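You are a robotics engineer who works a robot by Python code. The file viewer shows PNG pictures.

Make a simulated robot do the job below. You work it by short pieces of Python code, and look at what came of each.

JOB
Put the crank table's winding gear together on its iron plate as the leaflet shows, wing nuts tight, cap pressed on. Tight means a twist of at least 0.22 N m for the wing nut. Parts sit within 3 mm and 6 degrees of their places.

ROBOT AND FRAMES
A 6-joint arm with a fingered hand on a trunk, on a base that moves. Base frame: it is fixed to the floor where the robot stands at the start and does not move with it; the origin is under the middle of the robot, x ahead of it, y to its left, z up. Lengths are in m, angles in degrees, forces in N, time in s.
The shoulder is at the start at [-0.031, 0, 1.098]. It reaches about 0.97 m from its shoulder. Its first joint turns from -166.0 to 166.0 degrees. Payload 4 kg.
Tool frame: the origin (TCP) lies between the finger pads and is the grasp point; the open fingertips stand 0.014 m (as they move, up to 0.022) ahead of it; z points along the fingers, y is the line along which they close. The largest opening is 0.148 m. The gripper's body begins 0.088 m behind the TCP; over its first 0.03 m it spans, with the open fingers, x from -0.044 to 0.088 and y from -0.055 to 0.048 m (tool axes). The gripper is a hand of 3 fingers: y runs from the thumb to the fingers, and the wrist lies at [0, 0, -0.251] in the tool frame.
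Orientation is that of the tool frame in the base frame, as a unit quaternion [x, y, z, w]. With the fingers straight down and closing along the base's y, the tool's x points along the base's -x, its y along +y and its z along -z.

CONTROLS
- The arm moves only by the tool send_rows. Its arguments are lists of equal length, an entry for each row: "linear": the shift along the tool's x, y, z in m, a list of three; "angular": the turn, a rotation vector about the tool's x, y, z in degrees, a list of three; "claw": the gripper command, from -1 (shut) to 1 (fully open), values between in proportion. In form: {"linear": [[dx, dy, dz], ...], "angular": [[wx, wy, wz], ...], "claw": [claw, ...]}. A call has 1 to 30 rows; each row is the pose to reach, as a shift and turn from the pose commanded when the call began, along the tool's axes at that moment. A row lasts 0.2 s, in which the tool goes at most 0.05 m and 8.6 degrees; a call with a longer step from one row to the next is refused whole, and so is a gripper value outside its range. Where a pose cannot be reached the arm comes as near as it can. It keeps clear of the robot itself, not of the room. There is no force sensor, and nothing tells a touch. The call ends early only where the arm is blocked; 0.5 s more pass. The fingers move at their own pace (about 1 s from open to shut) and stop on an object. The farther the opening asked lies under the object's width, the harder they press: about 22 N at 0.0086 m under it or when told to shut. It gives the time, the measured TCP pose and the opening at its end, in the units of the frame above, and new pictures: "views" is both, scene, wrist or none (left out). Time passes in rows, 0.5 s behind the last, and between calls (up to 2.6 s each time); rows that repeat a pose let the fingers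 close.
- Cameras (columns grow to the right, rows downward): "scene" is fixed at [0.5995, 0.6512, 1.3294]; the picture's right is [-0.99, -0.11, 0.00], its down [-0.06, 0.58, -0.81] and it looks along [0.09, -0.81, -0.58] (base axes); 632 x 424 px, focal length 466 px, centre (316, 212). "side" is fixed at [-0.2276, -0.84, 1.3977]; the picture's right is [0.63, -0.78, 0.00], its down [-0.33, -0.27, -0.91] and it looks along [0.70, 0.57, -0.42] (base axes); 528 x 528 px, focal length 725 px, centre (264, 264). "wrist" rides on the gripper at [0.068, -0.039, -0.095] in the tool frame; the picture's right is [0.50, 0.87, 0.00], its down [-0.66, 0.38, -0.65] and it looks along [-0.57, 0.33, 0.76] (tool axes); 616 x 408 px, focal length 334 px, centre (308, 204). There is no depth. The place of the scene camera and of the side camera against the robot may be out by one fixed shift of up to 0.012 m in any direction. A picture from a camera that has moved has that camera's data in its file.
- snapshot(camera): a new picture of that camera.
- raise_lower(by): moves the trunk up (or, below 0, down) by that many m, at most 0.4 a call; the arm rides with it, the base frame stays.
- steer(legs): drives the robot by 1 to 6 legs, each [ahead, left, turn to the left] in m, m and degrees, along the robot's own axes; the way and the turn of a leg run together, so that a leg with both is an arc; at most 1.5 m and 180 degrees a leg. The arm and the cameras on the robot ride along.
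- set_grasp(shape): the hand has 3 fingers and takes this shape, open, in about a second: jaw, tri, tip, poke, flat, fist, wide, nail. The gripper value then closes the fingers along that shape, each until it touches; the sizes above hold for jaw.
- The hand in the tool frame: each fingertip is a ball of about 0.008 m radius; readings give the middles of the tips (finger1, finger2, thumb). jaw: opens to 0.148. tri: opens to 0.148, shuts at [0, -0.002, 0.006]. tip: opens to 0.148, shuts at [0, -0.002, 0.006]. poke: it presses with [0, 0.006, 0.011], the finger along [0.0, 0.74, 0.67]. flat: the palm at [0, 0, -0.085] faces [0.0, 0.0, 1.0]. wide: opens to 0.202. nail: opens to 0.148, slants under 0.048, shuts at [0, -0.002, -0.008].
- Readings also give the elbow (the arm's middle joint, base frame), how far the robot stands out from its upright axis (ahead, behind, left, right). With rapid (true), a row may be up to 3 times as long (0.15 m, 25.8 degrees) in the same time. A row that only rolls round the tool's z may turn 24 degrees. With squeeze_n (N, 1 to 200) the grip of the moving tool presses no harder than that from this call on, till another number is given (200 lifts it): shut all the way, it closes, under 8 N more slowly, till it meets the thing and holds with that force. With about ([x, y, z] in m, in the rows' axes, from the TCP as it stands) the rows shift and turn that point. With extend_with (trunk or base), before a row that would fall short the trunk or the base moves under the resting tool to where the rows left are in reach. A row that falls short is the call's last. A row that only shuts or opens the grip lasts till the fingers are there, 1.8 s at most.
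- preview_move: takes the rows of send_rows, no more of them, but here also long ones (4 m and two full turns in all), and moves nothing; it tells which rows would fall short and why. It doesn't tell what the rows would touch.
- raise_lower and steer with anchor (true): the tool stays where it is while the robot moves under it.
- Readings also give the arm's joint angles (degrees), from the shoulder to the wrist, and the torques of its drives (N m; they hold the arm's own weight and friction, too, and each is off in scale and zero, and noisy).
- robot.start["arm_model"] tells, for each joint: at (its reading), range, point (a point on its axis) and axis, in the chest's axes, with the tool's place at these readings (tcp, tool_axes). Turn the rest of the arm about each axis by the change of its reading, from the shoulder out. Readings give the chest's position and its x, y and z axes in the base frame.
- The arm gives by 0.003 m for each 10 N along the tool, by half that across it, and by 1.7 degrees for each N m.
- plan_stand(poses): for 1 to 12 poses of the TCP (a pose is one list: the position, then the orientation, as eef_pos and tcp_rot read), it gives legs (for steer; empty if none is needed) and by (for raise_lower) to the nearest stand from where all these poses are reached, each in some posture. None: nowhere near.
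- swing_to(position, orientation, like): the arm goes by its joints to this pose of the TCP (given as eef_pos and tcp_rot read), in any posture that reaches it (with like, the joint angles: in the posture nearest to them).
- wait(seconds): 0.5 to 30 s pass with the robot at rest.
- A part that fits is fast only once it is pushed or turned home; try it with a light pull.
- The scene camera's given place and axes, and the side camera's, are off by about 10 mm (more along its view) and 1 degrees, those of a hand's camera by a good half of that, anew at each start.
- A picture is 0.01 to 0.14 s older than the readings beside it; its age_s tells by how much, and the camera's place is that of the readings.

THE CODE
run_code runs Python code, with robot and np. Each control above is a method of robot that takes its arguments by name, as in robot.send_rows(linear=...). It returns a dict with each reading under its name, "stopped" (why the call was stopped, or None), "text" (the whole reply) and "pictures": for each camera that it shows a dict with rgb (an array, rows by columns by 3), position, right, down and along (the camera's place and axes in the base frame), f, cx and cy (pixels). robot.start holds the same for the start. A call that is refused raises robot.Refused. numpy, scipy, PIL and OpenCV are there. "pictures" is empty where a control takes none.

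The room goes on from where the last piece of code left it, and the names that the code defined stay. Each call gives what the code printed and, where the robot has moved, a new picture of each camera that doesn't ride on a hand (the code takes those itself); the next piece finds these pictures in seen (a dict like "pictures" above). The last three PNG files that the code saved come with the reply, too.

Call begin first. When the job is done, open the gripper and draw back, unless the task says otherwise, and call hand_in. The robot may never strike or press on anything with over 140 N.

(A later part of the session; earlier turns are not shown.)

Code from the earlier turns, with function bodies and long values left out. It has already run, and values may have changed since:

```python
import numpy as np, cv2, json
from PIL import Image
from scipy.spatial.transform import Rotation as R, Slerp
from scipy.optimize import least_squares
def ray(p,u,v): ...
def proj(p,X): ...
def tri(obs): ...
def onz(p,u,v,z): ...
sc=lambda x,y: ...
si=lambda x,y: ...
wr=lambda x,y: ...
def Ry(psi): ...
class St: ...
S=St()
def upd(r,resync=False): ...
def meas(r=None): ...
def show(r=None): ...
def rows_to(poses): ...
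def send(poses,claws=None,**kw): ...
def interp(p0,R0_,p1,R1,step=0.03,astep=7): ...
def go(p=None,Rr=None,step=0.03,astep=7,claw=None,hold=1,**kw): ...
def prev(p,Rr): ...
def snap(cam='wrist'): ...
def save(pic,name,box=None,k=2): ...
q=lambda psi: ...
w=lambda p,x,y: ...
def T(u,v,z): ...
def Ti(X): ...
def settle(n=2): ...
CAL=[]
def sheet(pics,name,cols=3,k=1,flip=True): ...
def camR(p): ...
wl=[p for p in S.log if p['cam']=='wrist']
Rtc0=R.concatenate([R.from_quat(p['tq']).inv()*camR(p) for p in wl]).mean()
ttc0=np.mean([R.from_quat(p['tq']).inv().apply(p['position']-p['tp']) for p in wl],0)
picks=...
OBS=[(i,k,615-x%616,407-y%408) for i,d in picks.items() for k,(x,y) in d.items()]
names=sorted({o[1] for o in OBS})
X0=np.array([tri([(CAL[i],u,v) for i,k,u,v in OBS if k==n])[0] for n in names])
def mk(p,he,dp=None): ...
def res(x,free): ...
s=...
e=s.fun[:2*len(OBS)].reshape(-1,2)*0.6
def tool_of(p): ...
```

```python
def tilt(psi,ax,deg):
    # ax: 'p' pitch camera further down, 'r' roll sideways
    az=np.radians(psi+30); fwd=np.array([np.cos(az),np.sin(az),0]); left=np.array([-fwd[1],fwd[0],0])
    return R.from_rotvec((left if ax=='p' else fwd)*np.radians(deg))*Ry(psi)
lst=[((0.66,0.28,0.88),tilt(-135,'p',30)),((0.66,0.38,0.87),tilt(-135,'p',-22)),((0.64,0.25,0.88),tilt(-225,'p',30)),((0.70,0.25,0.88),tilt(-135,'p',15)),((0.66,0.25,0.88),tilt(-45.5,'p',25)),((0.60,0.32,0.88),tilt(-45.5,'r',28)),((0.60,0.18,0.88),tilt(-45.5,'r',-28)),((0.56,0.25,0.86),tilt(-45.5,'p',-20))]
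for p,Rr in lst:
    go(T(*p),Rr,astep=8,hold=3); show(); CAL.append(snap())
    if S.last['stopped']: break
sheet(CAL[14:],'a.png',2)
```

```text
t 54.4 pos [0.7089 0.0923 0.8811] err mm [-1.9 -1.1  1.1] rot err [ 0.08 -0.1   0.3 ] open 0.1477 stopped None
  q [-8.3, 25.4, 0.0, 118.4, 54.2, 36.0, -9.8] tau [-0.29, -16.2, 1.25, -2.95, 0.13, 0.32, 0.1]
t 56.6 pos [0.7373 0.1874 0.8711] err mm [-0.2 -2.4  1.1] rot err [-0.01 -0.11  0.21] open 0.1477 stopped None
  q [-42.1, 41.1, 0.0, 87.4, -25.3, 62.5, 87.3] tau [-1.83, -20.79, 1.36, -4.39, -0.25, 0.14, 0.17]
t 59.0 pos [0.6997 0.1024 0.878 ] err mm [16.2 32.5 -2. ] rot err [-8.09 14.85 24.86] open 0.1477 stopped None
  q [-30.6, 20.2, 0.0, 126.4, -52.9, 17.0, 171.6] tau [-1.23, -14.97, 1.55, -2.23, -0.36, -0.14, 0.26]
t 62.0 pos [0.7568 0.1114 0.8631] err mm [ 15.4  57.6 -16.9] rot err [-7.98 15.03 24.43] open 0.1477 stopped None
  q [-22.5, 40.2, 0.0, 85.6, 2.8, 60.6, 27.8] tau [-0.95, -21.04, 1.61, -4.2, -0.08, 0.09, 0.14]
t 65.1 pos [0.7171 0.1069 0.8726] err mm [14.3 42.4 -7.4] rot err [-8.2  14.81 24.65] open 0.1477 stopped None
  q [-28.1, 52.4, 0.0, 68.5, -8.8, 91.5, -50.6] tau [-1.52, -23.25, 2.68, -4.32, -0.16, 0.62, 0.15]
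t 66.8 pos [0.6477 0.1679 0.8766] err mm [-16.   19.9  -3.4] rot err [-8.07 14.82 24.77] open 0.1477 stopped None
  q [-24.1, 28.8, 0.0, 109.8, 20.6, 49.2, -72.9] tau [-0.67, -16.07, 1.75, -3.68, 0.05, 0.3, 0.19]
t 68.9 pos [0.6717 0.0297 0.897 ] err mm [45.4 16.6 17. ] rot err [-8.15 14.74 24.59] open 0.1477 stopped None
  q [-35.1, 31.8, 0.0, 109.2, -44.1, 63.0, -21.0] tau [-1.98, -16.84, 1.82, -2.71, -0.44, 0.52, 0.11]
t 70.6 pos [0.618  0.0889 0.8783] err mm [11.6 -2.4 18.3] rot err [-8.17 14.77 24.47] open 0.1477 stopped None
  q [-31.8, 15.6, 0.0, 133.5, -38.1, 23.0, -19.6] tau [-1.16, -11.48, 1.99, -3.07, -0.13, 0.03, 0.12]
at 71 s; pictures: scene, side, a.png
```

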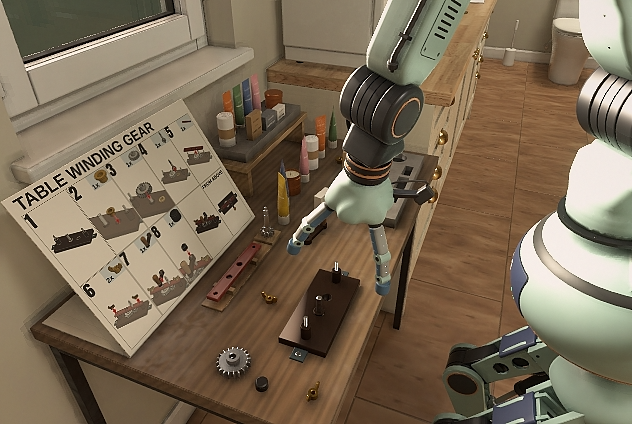

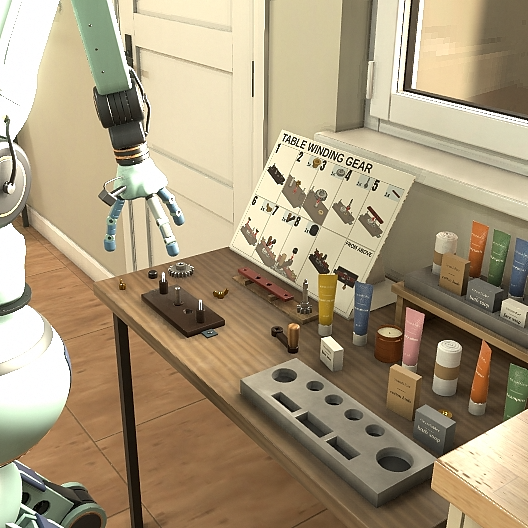

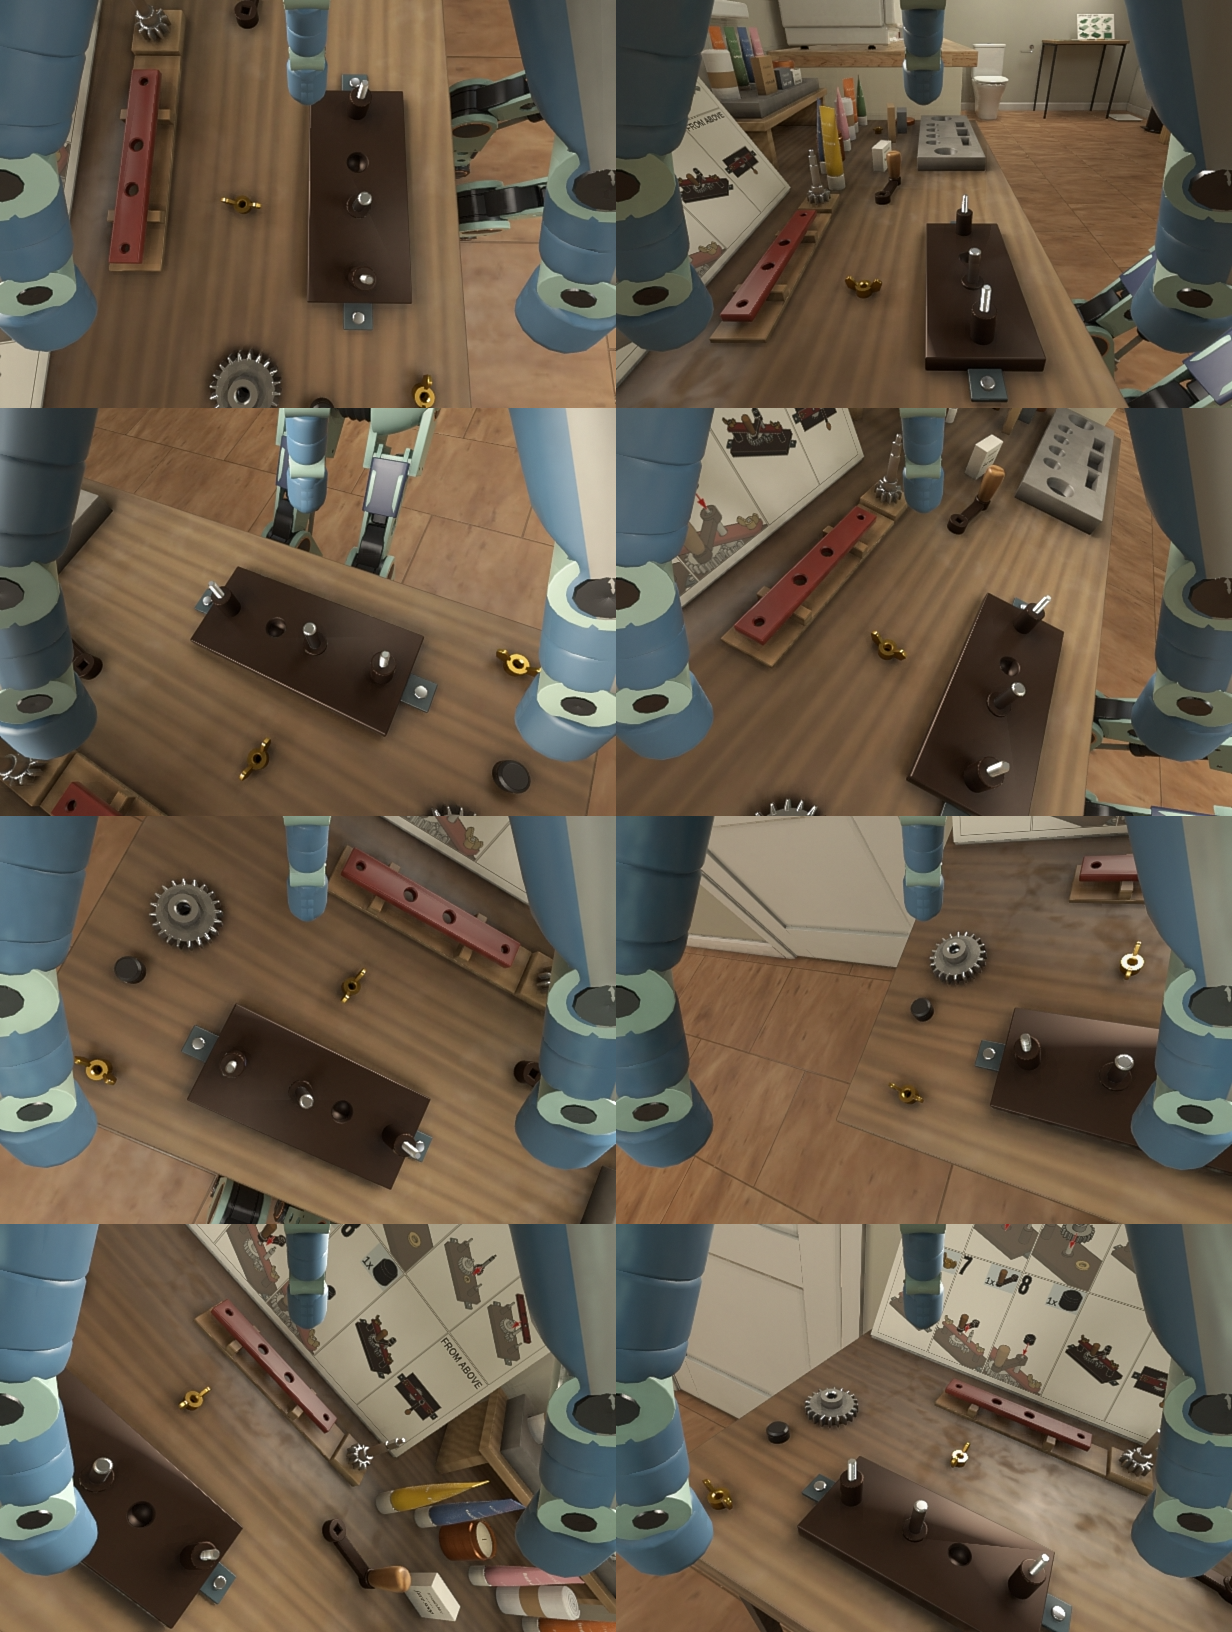

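```python
class Short(Exception): pass
def send(poses,claws=None,tol=0.006,atol=3.0,**kw):
    r=None
    if claws is None: claws=[S.claw]*len(poses)
    i=0
    while i<len(poses):
        n=1
        while n<30 and i+n<len(poses) and (S.R.inv()*poses[i+n][1]).magnitude()<np.radians(170): n+=1
        ch=poses[i:i+n]; cl=claws[i:i+n]
        lin,ang=rows_to(ch)
        r=robot.send_rows(linear=lin,angular=ang,claw=[float(c) for c in cl],**kw)
        S.p=np.array(ch[-1][0],float);S.R=ch[-1][1];S.claw=cl[-1]
        S.last=r
        p,Rm=meas(r)
        extra=set(r.keys())-set(robot.start.keys())
        if extra: print('EXTRA',{k:r[k] for k in extra})
        if r['stopped'] or np.linalg.norm(p-S.p)>tol or np.degrees((Rm*S.R.inv()).magnitude())>atol:
            print('SHORT',S.p,r['text']); upd(r,True); raise Short()
        i+=n
    return r
def sync(p=None,Rr=None):
    p=S.p if p is None else np.array(p); Rr=S.R if Rr is None else (Ry(Rr) if np.isscalar(Rr) else Rr)
    r=robot.swing_to(position=p.tolist(),orientation=Rr.as_quat().tolist(),like=S.last['joint angles'])
    S.p=p;S.R=Rr;S.last=r;return r
upd(S.last,True)
go(T(0.62,0.22,0.92),-45.5)
r=sync(); print(r['text']); settle(); p=snap(); print((tool_of(p)[0]-S.p)*1000,(tool_of(p)[1]*S.R.inv()).as_rotvec(degrees=True))
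picks.update({14:dict(tabL=(358,317),post=(364,199),hole=(357,161),BL=(308,301),FL=(411,302),FR=(405,92),b1=(124,247),b2=(132,190),b3=(136,145),b4=(146,82),gear=(242,394)),
15:dict(tabL=(987,382),post=(974,251),BL=(926,357),FL=(1044,359),BR=(926,224),FR=(998,224),b1=(741,304),b2=(767,266),b3=(784,243),b4=(804,215)),
16:dict(tabL=(420,691),post=(310,628),hole=(275,626),BL=(386,731),FL=(424,635),BR=(191,638),FR=(238,567)),
17:dict(post=(1018,689),hole=(1010,666),BL=(908,776),BR=(989,593),FR=(1063,628),b1=(759,621),b2=(799,580),b3=(827,551),b4=(862,517)),
18:dict(tabL=(197,1043),post=(306,1101),hole=(342,1111),BL=(236,1005),FL=(188,1098),BR=(429,1099),FR=(392,1189),b1=(362,865),b2=(411,894),b3=(449,916),b4=(503,948),gear=(183,908)),
19:dict(tabL=(989,1053),post=(1123,1062),BL=(1015,1009),FL=(991,1104),b1=(1096,864),gear=(954,948)),
20:dict(tabR=(218,1582),post=(102,1466),hole=(141,1515),BR=(242,1528),b1=(229,1315),b2=(263,1349),b3=(290,1377),b4=(325,1417)),
21:dict(tabL=(819,1485),tabR=(1058,1612),post=(920,1505),hole=(960,1554),BL=(864,1457),FL=(799,1526),b1=(958,1389),b2=(997,1402),b3=(1029,1415),b4=(1080,1434),gear=(831,1395))})
bad={(1,'BR'),(2,'gear'),(3,'b2'),(11,'FR'),(13,'b4'),(13,'b2')}
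OBS=[(i,k,615-x%616,407-y%408) for i,d in picks.items() for k,(x,y) in d.items() if (i,k) not in bad]
for p in CAL: p['tp']=tool_of(p)[0]
def projd(c,X,k1):
    d=np.asarray(X)-c['position']; z=d@c['along']; x=d@c['right']/z;y=d@c['down']/z; g=1+k1*(x*x+y*y)
    return np.array([c['cx']+c['f']*x*g,c['cy']+c['f']*y*g])
def res(x,free,usek):
    he=x[:7].copy();k1=x[7]*usek;he[6]*=usek;X=x[8:8+3*len(names)].reshape(-1,3);D=x[8+3*len(names):].reshape(-1,6)
    cs=[mk(CAL[i],he,D[i]) for i in range(len(CAL))]
    r=[(projd(cs[i],X[names.index(k)],k1)-[u,v])/0.5 for i,k,u,v in OBS]
    return np.concatenate([np.ravel(r),(D/np.array([free]*3+[free*3]*3)).ravel(),x[6:8]])
for free,usek in [(1e-6,0),(1e-6,1),(0.0003,1)]:
    x0=np.concatenate([np.zeros(8),X0.ravel(),np.zeros(6*len(CAL))])
    s=least_squares(res,x0,args=(free,usek),x_scale=1e-3,loss='soft_l1',max_nfev=25)
    e=s.fun[:2*len(OBS)].reshape(-1,2)*0.5
    print('rms px',np.sqrt(np.mean(e**2)),np.median(np.abs(e)),'he',s.x[:3]*1000,np.degrees(s.x[3:6]),s.x[6:8])
    if free<1e-5 and usek==0: s0=s
for n,X in zip(names,s.x[8:8+3*len(names)].reshape(-1,3)): print(n,Ti(X))
for o,ee in zip(OBS,e):
    if np.linalg.norm(ee)>1.8: print(o,ee)
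```

```text
EXTRA {"joints allow a turn about the tool's z of": [210.0, -130.0]}
time_s: 72.6
eef_pos: [0.6562, 0.047, 0.9202]
tcp_rot: [0.387, 0.922, 0.0, -0.002]
opening: 0.1477
shape: jaw
fingertips: [[0.0707, 0.0409, 0.0065], [-0.0704, 0.0415, 0.0066], [0.0001, -0.0824, 0.0063]]
joint angles: [-19.0, 14.1, 0.0, 121.8, -4.9, 35.8, -37.1]
joint torques: [-1.18, -13.74, 1.52, -2.68, -0.13, -0.05, 0.24]
elbow: [0.425, 0.0231, 1.4292]
trunk travel left (down, up): [-0.25, 0.067]
robot x, y, heading: [0.2788, 0.0187, -15.4]
stands out: [0.45, 0.293, 0.357, 0.26]
chest position: [0.217, 0.0348, 1.1027]
chest axes: [[0.9522, -0.2637, -0.1542], [0.2669, 0.9637, 0.0], [0.1486, -0.0411, 0.988]]
EXTRA {"joints allow a turn about the tool's z of": [210.0, -130.0]}
[ 0.8464 -0.2487  0.5176] [ 0.0257  0.0234 -0.1857]
rms px 1.0629537193746785 0.5306602942263225 he [-1.127  -6.7799  1.6768] [-0.0141  0.2093 -0.0435] [ 0. -0.]
rms px 1.05904504058613 0.5347245776064256 he [-1.083  -6.9634  0.5703] [-0.0534  0.2005 -0.0416] [ 0.0054 -0.0039]
rms px 0.7486082127140921 0.32213745615936773 he [-0.9742 -6.1125  2.9521] [ 0.1036  0.1813 -0.0543] [-0.0032 -0.0052]
BL [0.6591 0.3311 0.7208]
BR [0.6591 0.1485 0.7206]
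FL [0.5768 0.3312 0.7213]
FR [0.577  0.1488 0.7212]
b1 [0.8052 0.2915 0.7315]
b2 [0.805  0.2443 0.7323]
b3 [0.8049 0.2055 0.7323]
b4 [0.8048 0.1479 0.732 ]
gear [0.7063 0.3977 0.7306]
hole [0.6184 0.2154 0.7221]
post [0.6183 0.2542 0.7562]
tabL [0.6181 0.3443 0.7148]
tabR [0.6187 0.1356 0.7143]
(1, 'gear', 482, 244) [1.6222 0.8215]
(2, 'FL', 259, 52) [-2.0577  0.3587]
(3, 'gear', 314, 242) [-0.3377 -1.9943]
(5, 'b1', 191, 230) [-1.9743  1.0687]
(9, 'b2', 428, 259) [ 2.1654 -2.6734]
(12, 'BL', 344, 135) [2.1298 0.5301]
(14, 'FR', 210, 315) [3.0427 0.009 ]
(14, 'b4', 469, 325) [ 1.8844 -0.0744]
(16, 'BL', 229, 84) [ 0.5721 -1.7848]
(17, 'BL', 323, 39) [-2.5023  0.1222]
(17, 'FR', 168, 187) [-0.1434 -3.6926]
(18, 'FR', 223, 34) [2.0275 0.6604]
(20, 'b1', 386, 316) [0.089  1.9566]
(21, 'BL', 367, 174) [3.5792 0.241 ]
(21, 'b1', 273, 242) [-1.0283  2.4976]
(21, 'b4', 151, 197) [ 0.1114 -1.9628]
at 73 s; pictures: scene, side
```

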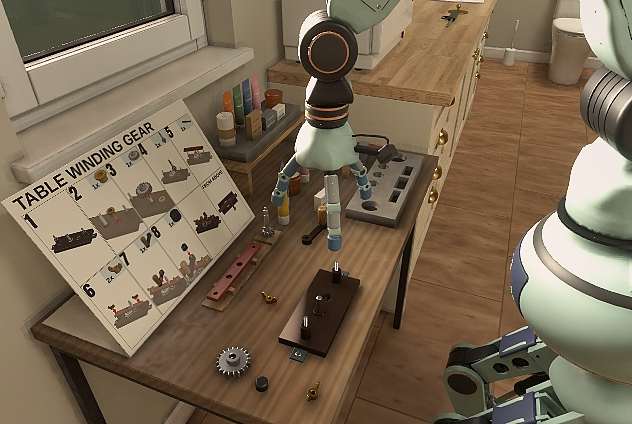

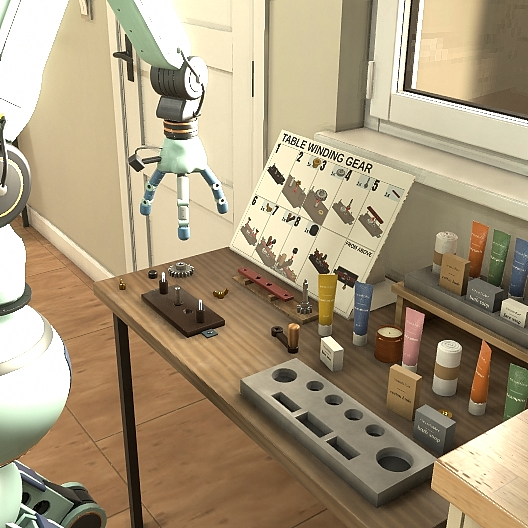

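```python
robot.start["joints allow a turn about the tool's z of"]=None
x0=np.concatenate([np.zeros(8),X0.ravel(),np.zeros(6*len(CAL))])
s=least_squares(res,x0,args=(0.0003,0),x_scale=1e-3,loss='cauchy',max_nfev=40)
HE=s.x[:7].copy();HE[6]=0; print(HE[:3]*1000,np.degrees(HE[3:6]))
PT={n:X for n,X in zip(names,s.x[8:8+3*len(names)].reshape(-1,3))}
for n in names: print(n,Ti(PT[n]))
DP=s.x[8+3*len(names):].reshape(-1,6); print(DP.std(0)*[1000,1000,1000,57.3,57.3,57.3])
CC=[mk(CAL[i],HE,DP[i]) for i in range(len(CAL))]
def W():
    p=snap(); c=mk(p,HE); c['tp'],c['tR']=tool_of(p); c['cp']=S.p.copy(); c['cR']=S.R
    c['rgb']=np.ascontiguousarray(p['rgb'][::-1,::-1]); c['right']=-c['right']; c['down']=-c['down']
    return c
def flipc(c):
    c=dict(c); c['rgb']=np.ascontiguousarray(c['rgb'][::-1,::-1]); c['right']=-c['right']; c['down']=-c['down']; return c
CC=[flipc(c) for c in CC]
go(T(0.66,0.0,0.98),-90); go(T(0.70,-0.18,0.96),-135,hold=3); D1=W(); show()
go(T(0.76,-0.28,0.95),-135,hold=3); D2=W(); show()
go(T(0.78,-0.28,0.95),-45.5,hold=3); D3=W(); show()
save(D1,'a.png');save(D2,'b.png');save(D3,'c.png')
```

```text
[-0.7214 -5.8618  1.6731] [ 0.1598  0.1348 -0.066 ]
BL [0.659  0.3312 0.7206]
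BR [0.6593 0.1483 0.7202]
FL [0.5766 0.331  0.7212]
FR [0.5771 0.1486 0.721 ]
b1 [0.8054 0.2916 0.7315]
b2 [0.8054 0.2443 0.7319]
b3 [0.8051 0.2054 0.7321]
b4 [0.805  0.1477 0.7317]
gear [0.7063 0.3977 0.7305]
hole [0.6183 0.2153 0.7217]
post [0.6182 0.2541 0.7561]
tabL [0.6181 0.3444 0.7148]
tabR [0.6188 0.1353 0.7142]
[0.4282 0.5434 0.2553 0.0112 0.0132 0.0382]
t 77.5 pos [ 0.6266 -0.3603  0.9605] err mm [0.2 0.2 0.5] rot err [0.   0.   0.18] open 0.1477 stopped None
  q [31.2, 26.5, 0.0, 92.6, 5.7, 53.5, -4.9] tau [0.28, -18.23, 1.59, -4.91, -0.16, -0.21, 0.26]
t 79.0 pos [ 0.6573 -0.4719  0.9504] err mm [-0.2  1.   0.4] rot err [0.   0.   0.18] open 0.1477 stopped None
  q [36.1, 43.6, 0.0, 63.0, 5.7, 66.3, -8.7] tau [1.92, -22.84, 1.85, -5.25, -0.19, -0.27, 0.1]
t 82.3 pos [ 0.6773 -0.4788  0.9508] err mm [ 0.5 -0.5  0.8] rot err [0.15 0.06 0.22] open 0.1477 stopped None
  q [35.1, 47.2, 0.0, 55.7, 5.4, 70.1, -96.8] tau [1.38, -23.18, 2.12, -5.65, -0.17, -0.23, 0.09]
at 82 s; pictures: scene, side, a.png, b.png, c.png
```

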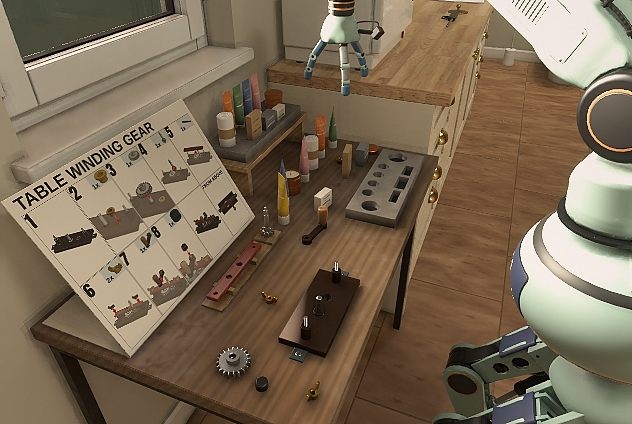

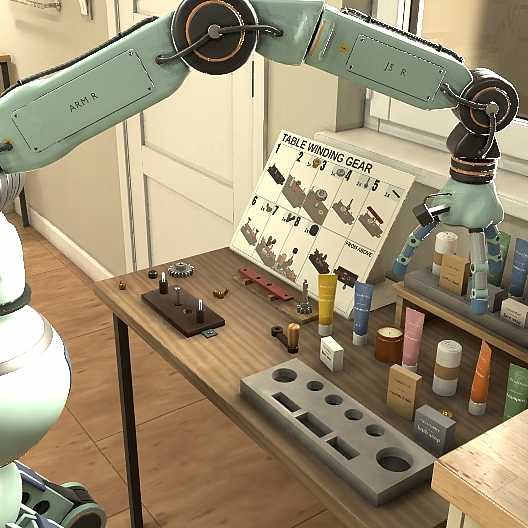

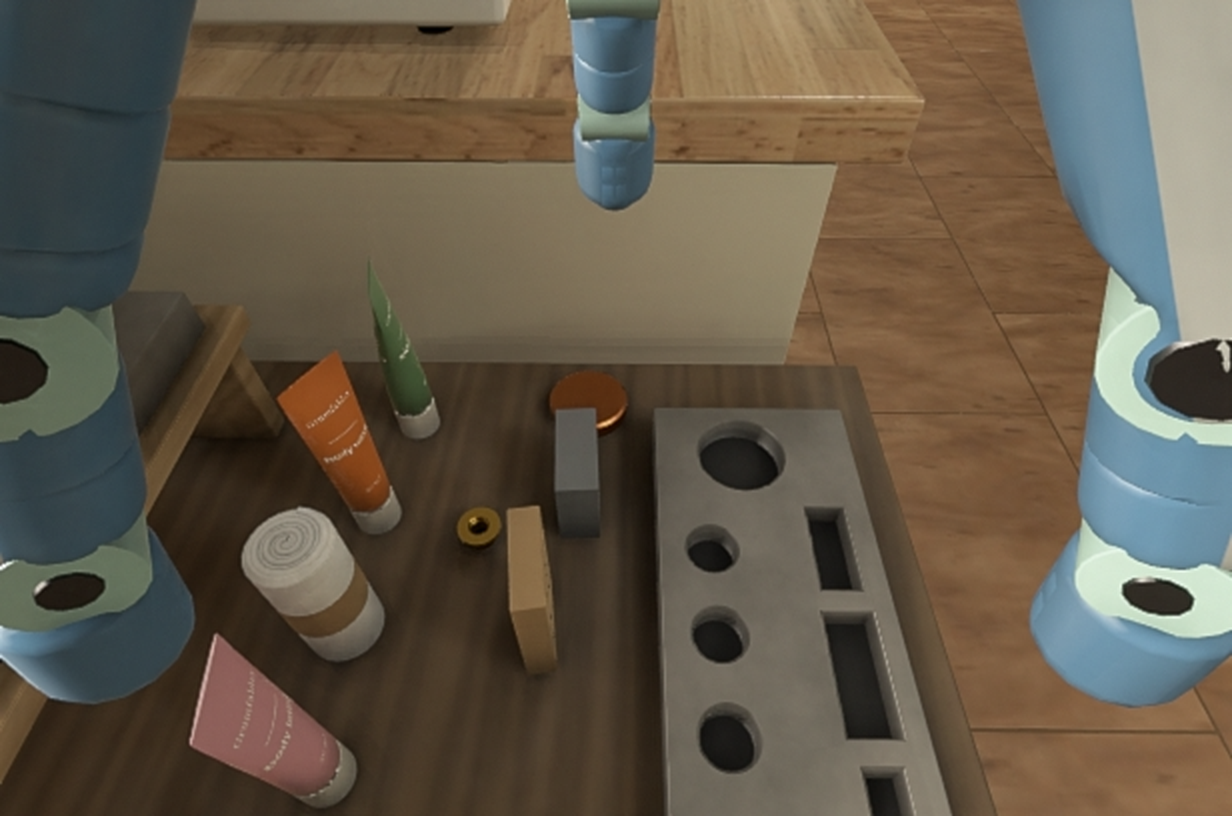

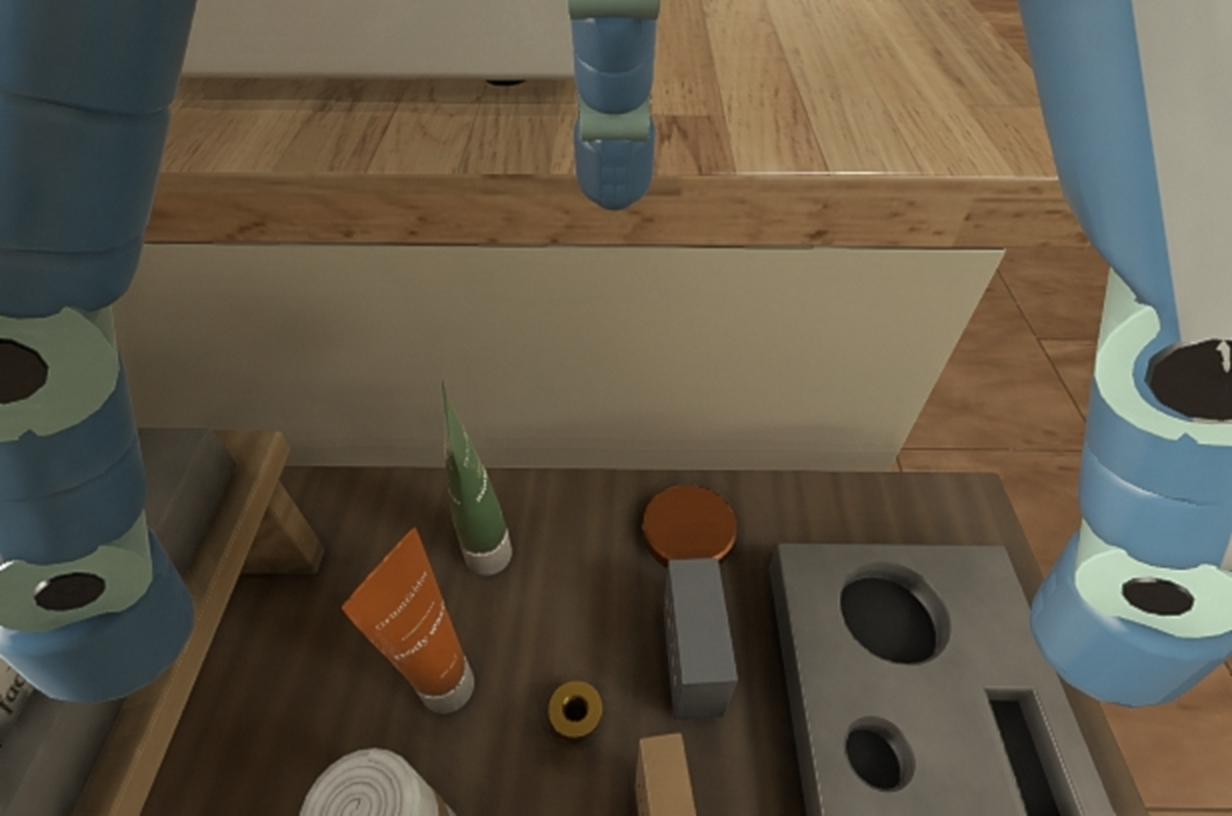

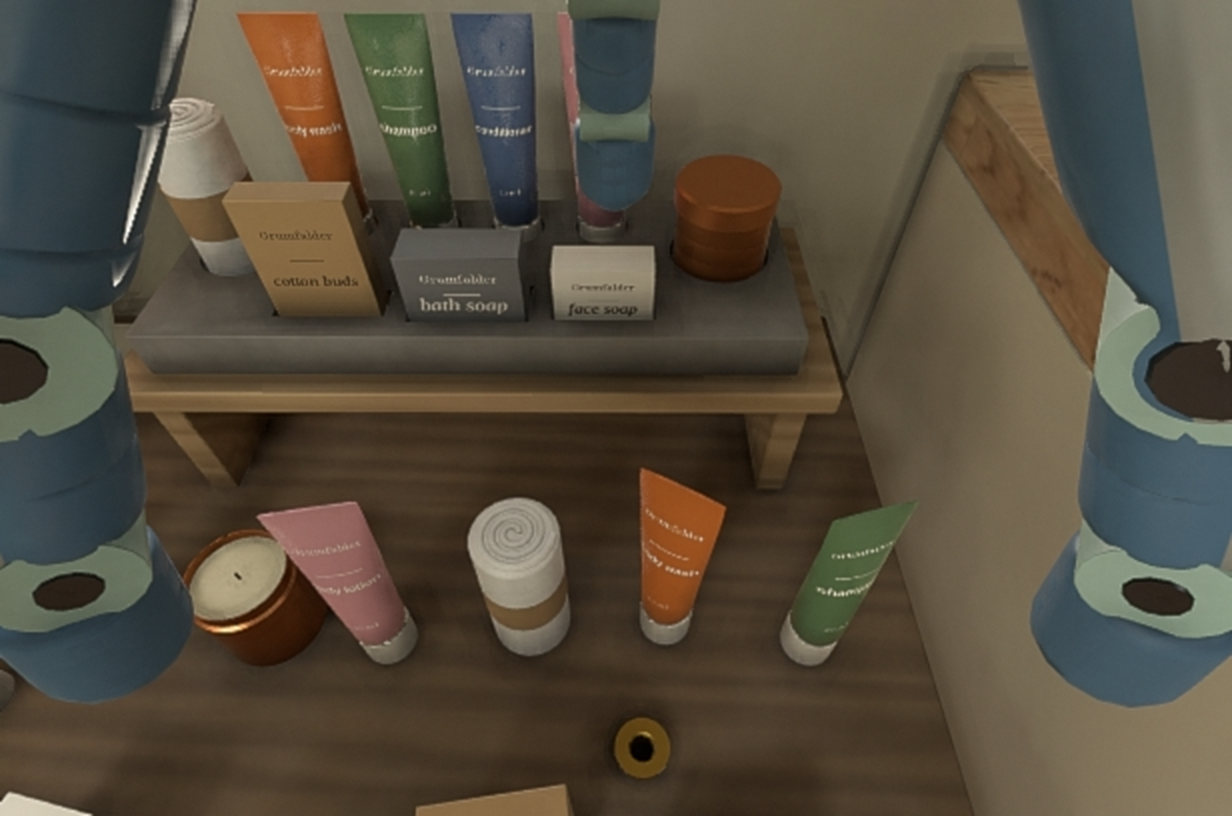

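```python
def t2(*obs,k=2):
    X,e=tri([(c,(x+.5)/k-.5,(y+.5)/k-.5) for c,x,y in obs]); return X,e
NB={}
for n,o in dict(bush=[(D1,479,526),(D2,575,708),(D3,642,747)],
 or1=[(D1,336,352),(D2,415,528),(D3,725,505)],or2=[(D1,278,397),(D2,343,608),(D3,640,467)],
 gr1=[(D1,370,257),(D2,443,378),(D3,918,502)],
 towel=[(D1,289,545),(D2,362,800),(D3,514,532)],
 pk1=[(D1,217,636),(D3,356,503)],pk2=[(D1,191,743),(D3,258,516)],
 buds1=[(D1,507,509),(D2,639,739),(D3,566,786)],buds2=[(D1,540,506),(D2,682,734)],
 soap1=[(D1,555,409),(D2,669,560)],soap2=[(D1,596,408),(D2,719,559)],soap3=[(D1,556,490),(D2,681,683)],soap4=[(D1,600,489),(D2,736,681)],
 soapb=[(D1,560,535),(D2,674,717)],counter=[(D1,923,99),(D1,923,99)][:0] or [(D1,435,30),(D2,505,83)],tcorner=[(D1,856,367),(D2,999,473)]).items():
    X,e=t2(*o);NB[n]=X;print(n,Ti(X),e)
print('buds near',Ti(onz(D1,510/2,612/2,NB['buds1'][2])),Ti(onz(D1,547/2,608/2,NB['buds1'][2])))
go(T(0.64,-0.05,0.97),-45.5)
op=lambda w:w/0.148*2-1
F=[]
for wd in [0.06,0.04,0.02,0.0]:
    r=go(claw=op(wd),hold=3); print(wd,r['opening'],r['fingertips']); F.append(W())
    if wd==0.04: sd=snap('side'); scn=snap('scene')
sheet(F,'a.png',2,flip=False)
save(sd,'b.png',(150,40,350,260),5);save(scn,'c.png',(260,0,460,200),5)
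```

```text
bush [ 0.777  -0.2901  0.7235] [array([-0.3,  0.4]), array([ 1.2, -0.2]), array([ 0.3, -1.1])]
or1 [ 0.8311 -0.3182  0.8321] [array([-0.7,  0.2]), array([ 0.5, -0.6]), array([-0.2,  0.4])]
or2 [ 0.8467 -0.2873  0.8346] [array([-0.9,  0.5]), array([ 1.4, -1. ]), array([-0.2, -0.2])]
gr1 [ 0.8332 -0.3894  0.8329] [array([-0.7,  0.2]), array([1.3, 0.4]), array([ 0.5, -0.7])]
towel [ 0.8386 -0.2373  0.7987] [array([-0.8, -1.2]), array([0.2, 3.4]), array([1.3, 0.4])]
pk1 [ 0.8311 -0.1832  0.833 ] [array([0., 0.]), array([ 0., -0.])]
pk2 [ 0.8247 -0.1502  0.8345] [array([0.3, 0. ]), array([ 0. , -0.2])]
buds1 [ 0.75   -0.262   0.7861] [array([-0.2,  0.8]), array([ 1.8, -0.9]), array([ 0.2, -1.9])]
buds2 [ 0.7354 -0.2635  0.787 ] [array([-0.9,  0.6]), array([ 1.1, -0.8])]
soap1 [ 0.7356 -0.3437  0.7625] [array([-0.4,  0.3]), array([ 0.5, -0.4])]
soap2 [ 0.7125 -0.3448  0.7622] [array([-0.5,  0.4]), array([ 0.7, -0.6])]
soap3 [ 0.7321 -0.2902  0.7598] [array([-1.1,  0.7]), array([ 1.3, -1. ])]
soap4 [ 0.7093 -0.2917  0.7587] [array([-1.1,  0.8]), array([ 1.3, -1. ])]
soapb [ 0.7324 -0.2894  0.7158] [array([-0.6,  0.4]), array([ 0.8, -0.6])]
counter [ 0.8236 -0.5716  0.8783] [array([-0.6,  1.1]), array([ 0.8, -1.3])]
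tcorner [ 0.5304 -0.4326  0.7082] [array([-0.,  0.]), array([ 0., -0.])]
buds near [ 0.7425 -0.213   0.7861] [ 0.7273 -0.215   0.7861]
0.06 0.0593 [[0.0324, 0.0183, 0.0057], [-0.031, 0.0197, 0.006], [0.0001, -0.0381, 0.0062]]
0.04 0.0391 [[0.0244, 0.0146, 0.0061], [-0.0233, 0.0138, 0.0055], [0.0, -0.0286, 0.0064]]
0.02 0.0197 [[0.0155, 0.0093, 0.0054], [-0.0152, 0.0089, 0.0061], [0.0003, -0.0183, 0.0062]]
0.0 0.0001 [[0.0047, 0.0036, 0.0071], [-0.0044, 0.0032, 0.0058], [-0.0003, -0.0061, 0.0063]]
at 92 s; pictures: scene, side, a.png, b.png, c.png
```

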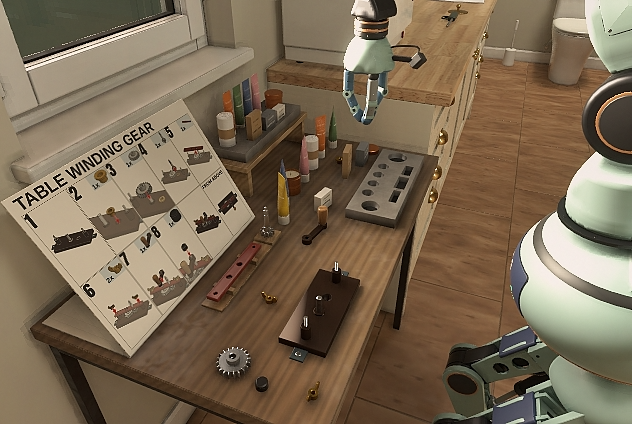

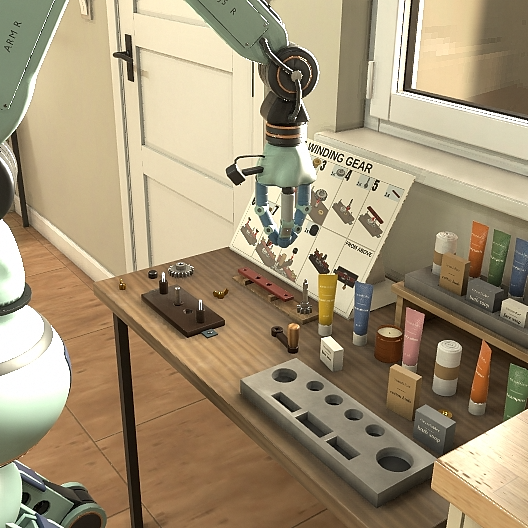

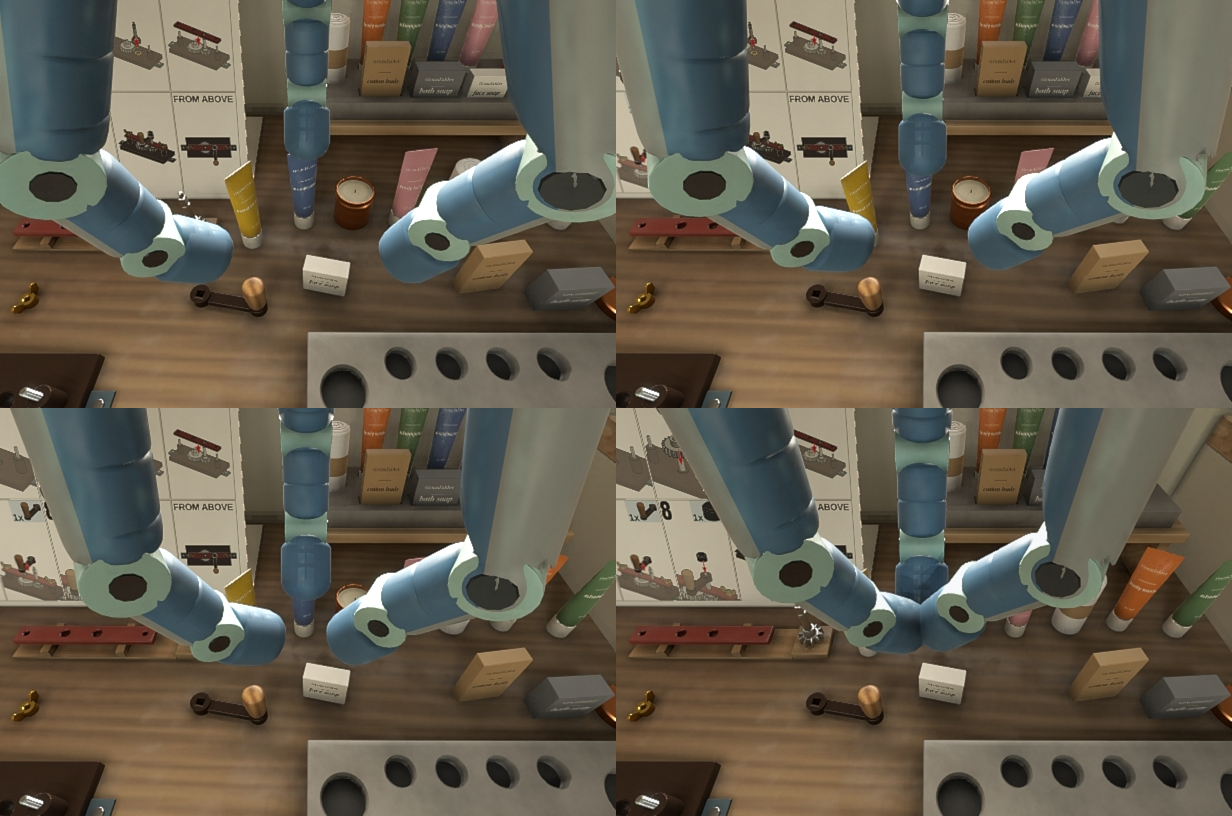

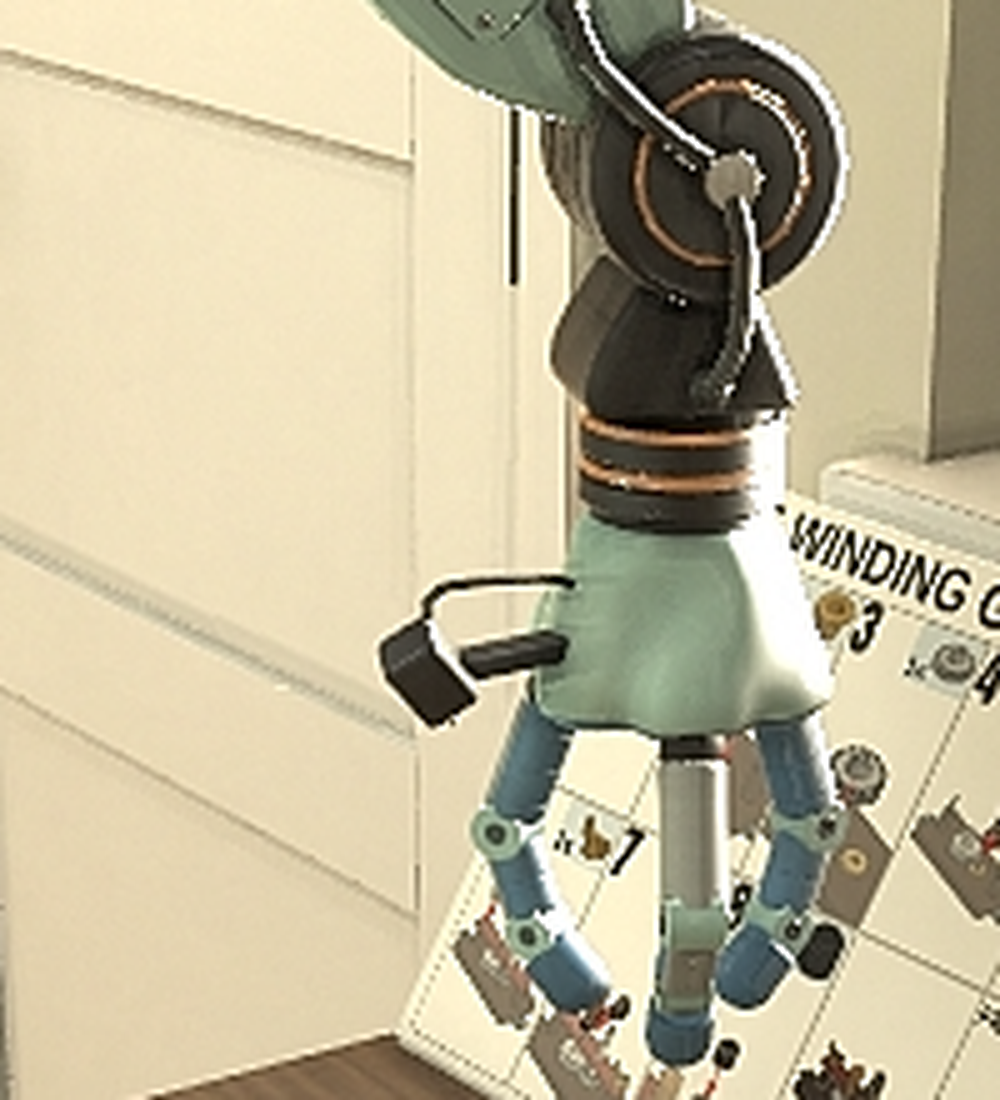

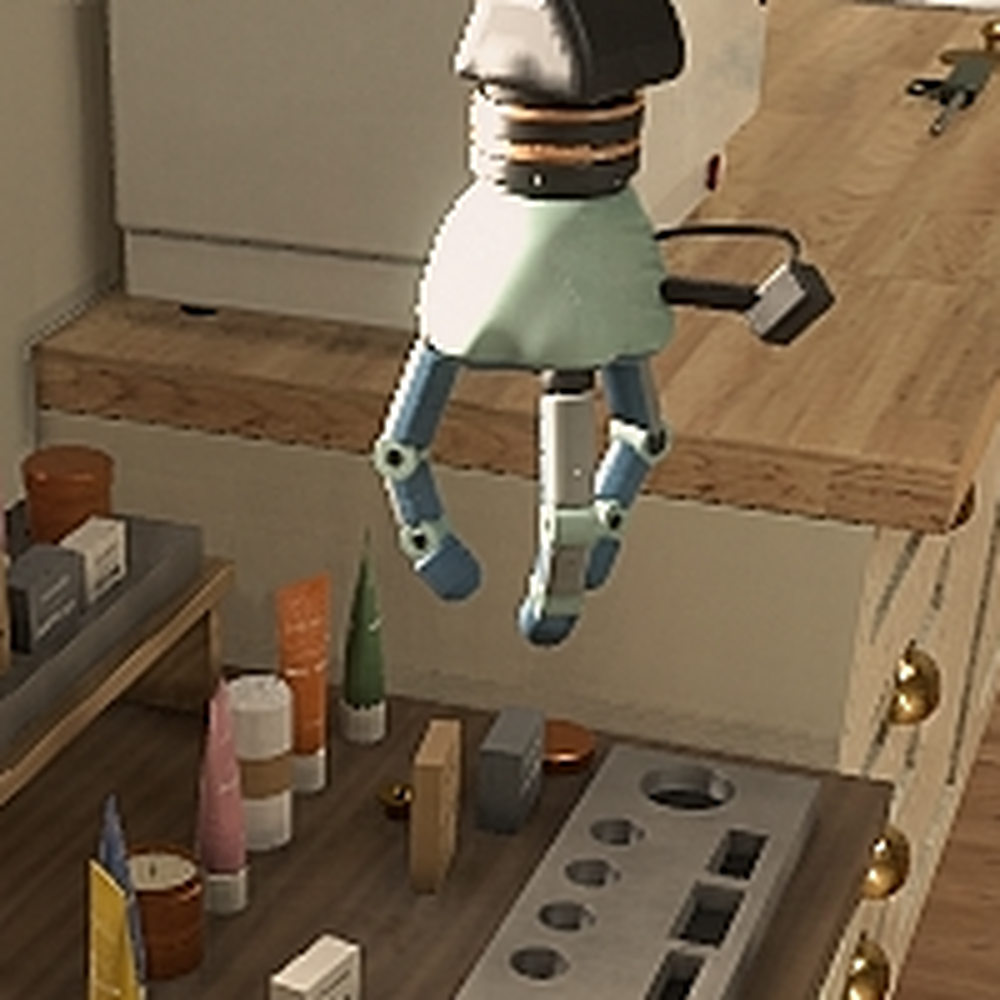

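```python
def toolcam(c):
    o=dict(c); Ri=c['tR'].inv()
    o.update(position=Ri.apply(c['position']-c['tp']),right=Ri.apply(c['right']),down=Ri.apply(c['down']),along=Ri.apply(c['along']))
    return o
TC=toolcam(F[1]); print(TC['position'],TC['along'])
def onplane(c,u,v,n,d):
    o,r=ray(c,u,v); return o+r*(d-o@n)/(r@n)
e1=np.array([np.cos(np.radians(30)),0.5,0]); n1=np.array([0.5,-e1[0],0])
e3=np.array([0,-1.,0]); n3=np.array([1.,0,0])
for wd,(a,b,c_,d) in {0.148:((8,185),(35,296),(600,189),(578,298)),0.06:((53,186),(155,258),(572,189),(437,242)),0.04:((88,186),(187,250),(539,186),(407,231)),0.02:((128,179),(219,235),(491,182),(378,220)),0.0:((179,165),(261,222),(442,170),(342,206))}.items():
    out=[]
    for px,e,n in [(a,e1,n1),(b,e1,n1),(c_,e3,n3),(d,e3,n3)]:
        X=onplane(TC,*px,n,0.007); out.append(np.round([X@e*1000,X[2]*1000],1))
    print(wd,out)
def draw(c,name,curves=(),pts=(),box=None,k=3,gain=1.0,ret=False):
    a=c['rgb']; box=box or (0,0,a.shape[1],a.shape[0])
    box=(max(0,int(box[0])),max(0,int(box[1])),min(a.shape[1],int(box[2])),min(a.shape[0],int(box[3])))
    a=a[box[1]:box[3],box[0]:box[2]]
    if gain!=1: a=(255*(a/255.)**(1/gain)).astype(np.uint8)
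    im=np.array(Image.fromarray(a).resize((int(a.shape[1]*k),int(a.shape[0]*k)),Image.BICUBIC))
    cols=[(0,255,0),(255,0,255),(0,255,255),(255,255,0),(255,80,80)]
    for i,cv in enumerate(curves):
        uv=(proj(c,cv)-box[:2]+0.5)*k-0.5
        for q_ in uv: cv2.circle(im,(int(round(q_[0])),int(round(q_[1]))),1,cols[i%5],-1)
    for X in pts:
        q_=(proj(c,X)-box[:2]+0.5)*k-0.5; cv2.drawMarker(im,(int(round(q_[0])),int(round(q_[1]))),(255,0,0),cv2.MARKER_CROSS,9,1)
    if ret: return im
    Image.fromarray(im).save(name)
def circ(C,r,n=36,Rm=None):
    a=np.linspace(0,2*np.pi,n,endpoint=False); P=np.stack([np.cos(a),np.sin(a),0*a],1)*r
    return np.asarray(C)+(P if Rm is None else Rm.apply(P))
def around(c,X,h): 
    u,v=proj(c,X); u=min(max(u,h),c['rgb'].shape[1]-h); v=min(max(v,h),c['rgb'].shape[0]-h); return (int(u)-h,int(v)-h,int(u)+h,int(v)+h)
def multi(cs,name,X,h,k,curves=(),pts=(),cols=3,gain=1.3):
    ims=[draw(c,None,curves,pts,around(c,X,h),k,gain,True) for c in cs]
    while len(ims)%cols: ims.append(np.zeros_like(ims[0]))
    Image.fromarray(np.vstack([np.hstack(ims[i:i+cols]) for i in range(0,len(ims),cols)])).save(name)
sp=[circ(np.array(t),0.008,36,R.from_matrix(np.stack([TC['right'],TC['down'],TC['along']],1))) for t in F[1]['tips']]
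draw(TC,'a.png',sp,list(F[1]['tips'])+[np.zeros(3)],k=2)
multi([D1,D2,D3],'b.png',NB['bush'],25,9,[circ(NB['bush'],0.012)])
```

```text
[ 0.0702 -0.041  -0.0891] [-0.5631  0.3281  0.7585]
0.148 [array([ 66.6, -45.4]), array([ 79.7, -13.6]), array([ 66.3, -44.4]), array([ 79.6, -13.2])]
0.06 [array([ 60.9, -42.2]), array([52.7, -9. ]), array([ 62.7, -42.5]), array([ 45.7, -11.9])]
0.04 [array([ 55.9, -39.5]), array([44.4, -6.6]), array([ 57.8, -40.7]), array([ 37.2, -11.2])]
0.02 [array([ 48.6, -37.9]), array([34.5, -7.1]), array([ 49.8, -37.8]), array([ 28.4, -10.7])]
0.0 [array([ 37.7, -37. ]), array([21. , -4.8]), array([ 39.6, -36.5]), array([ 16.6, -10.1])]
at 92 s; pictures: a.png, b.png
```

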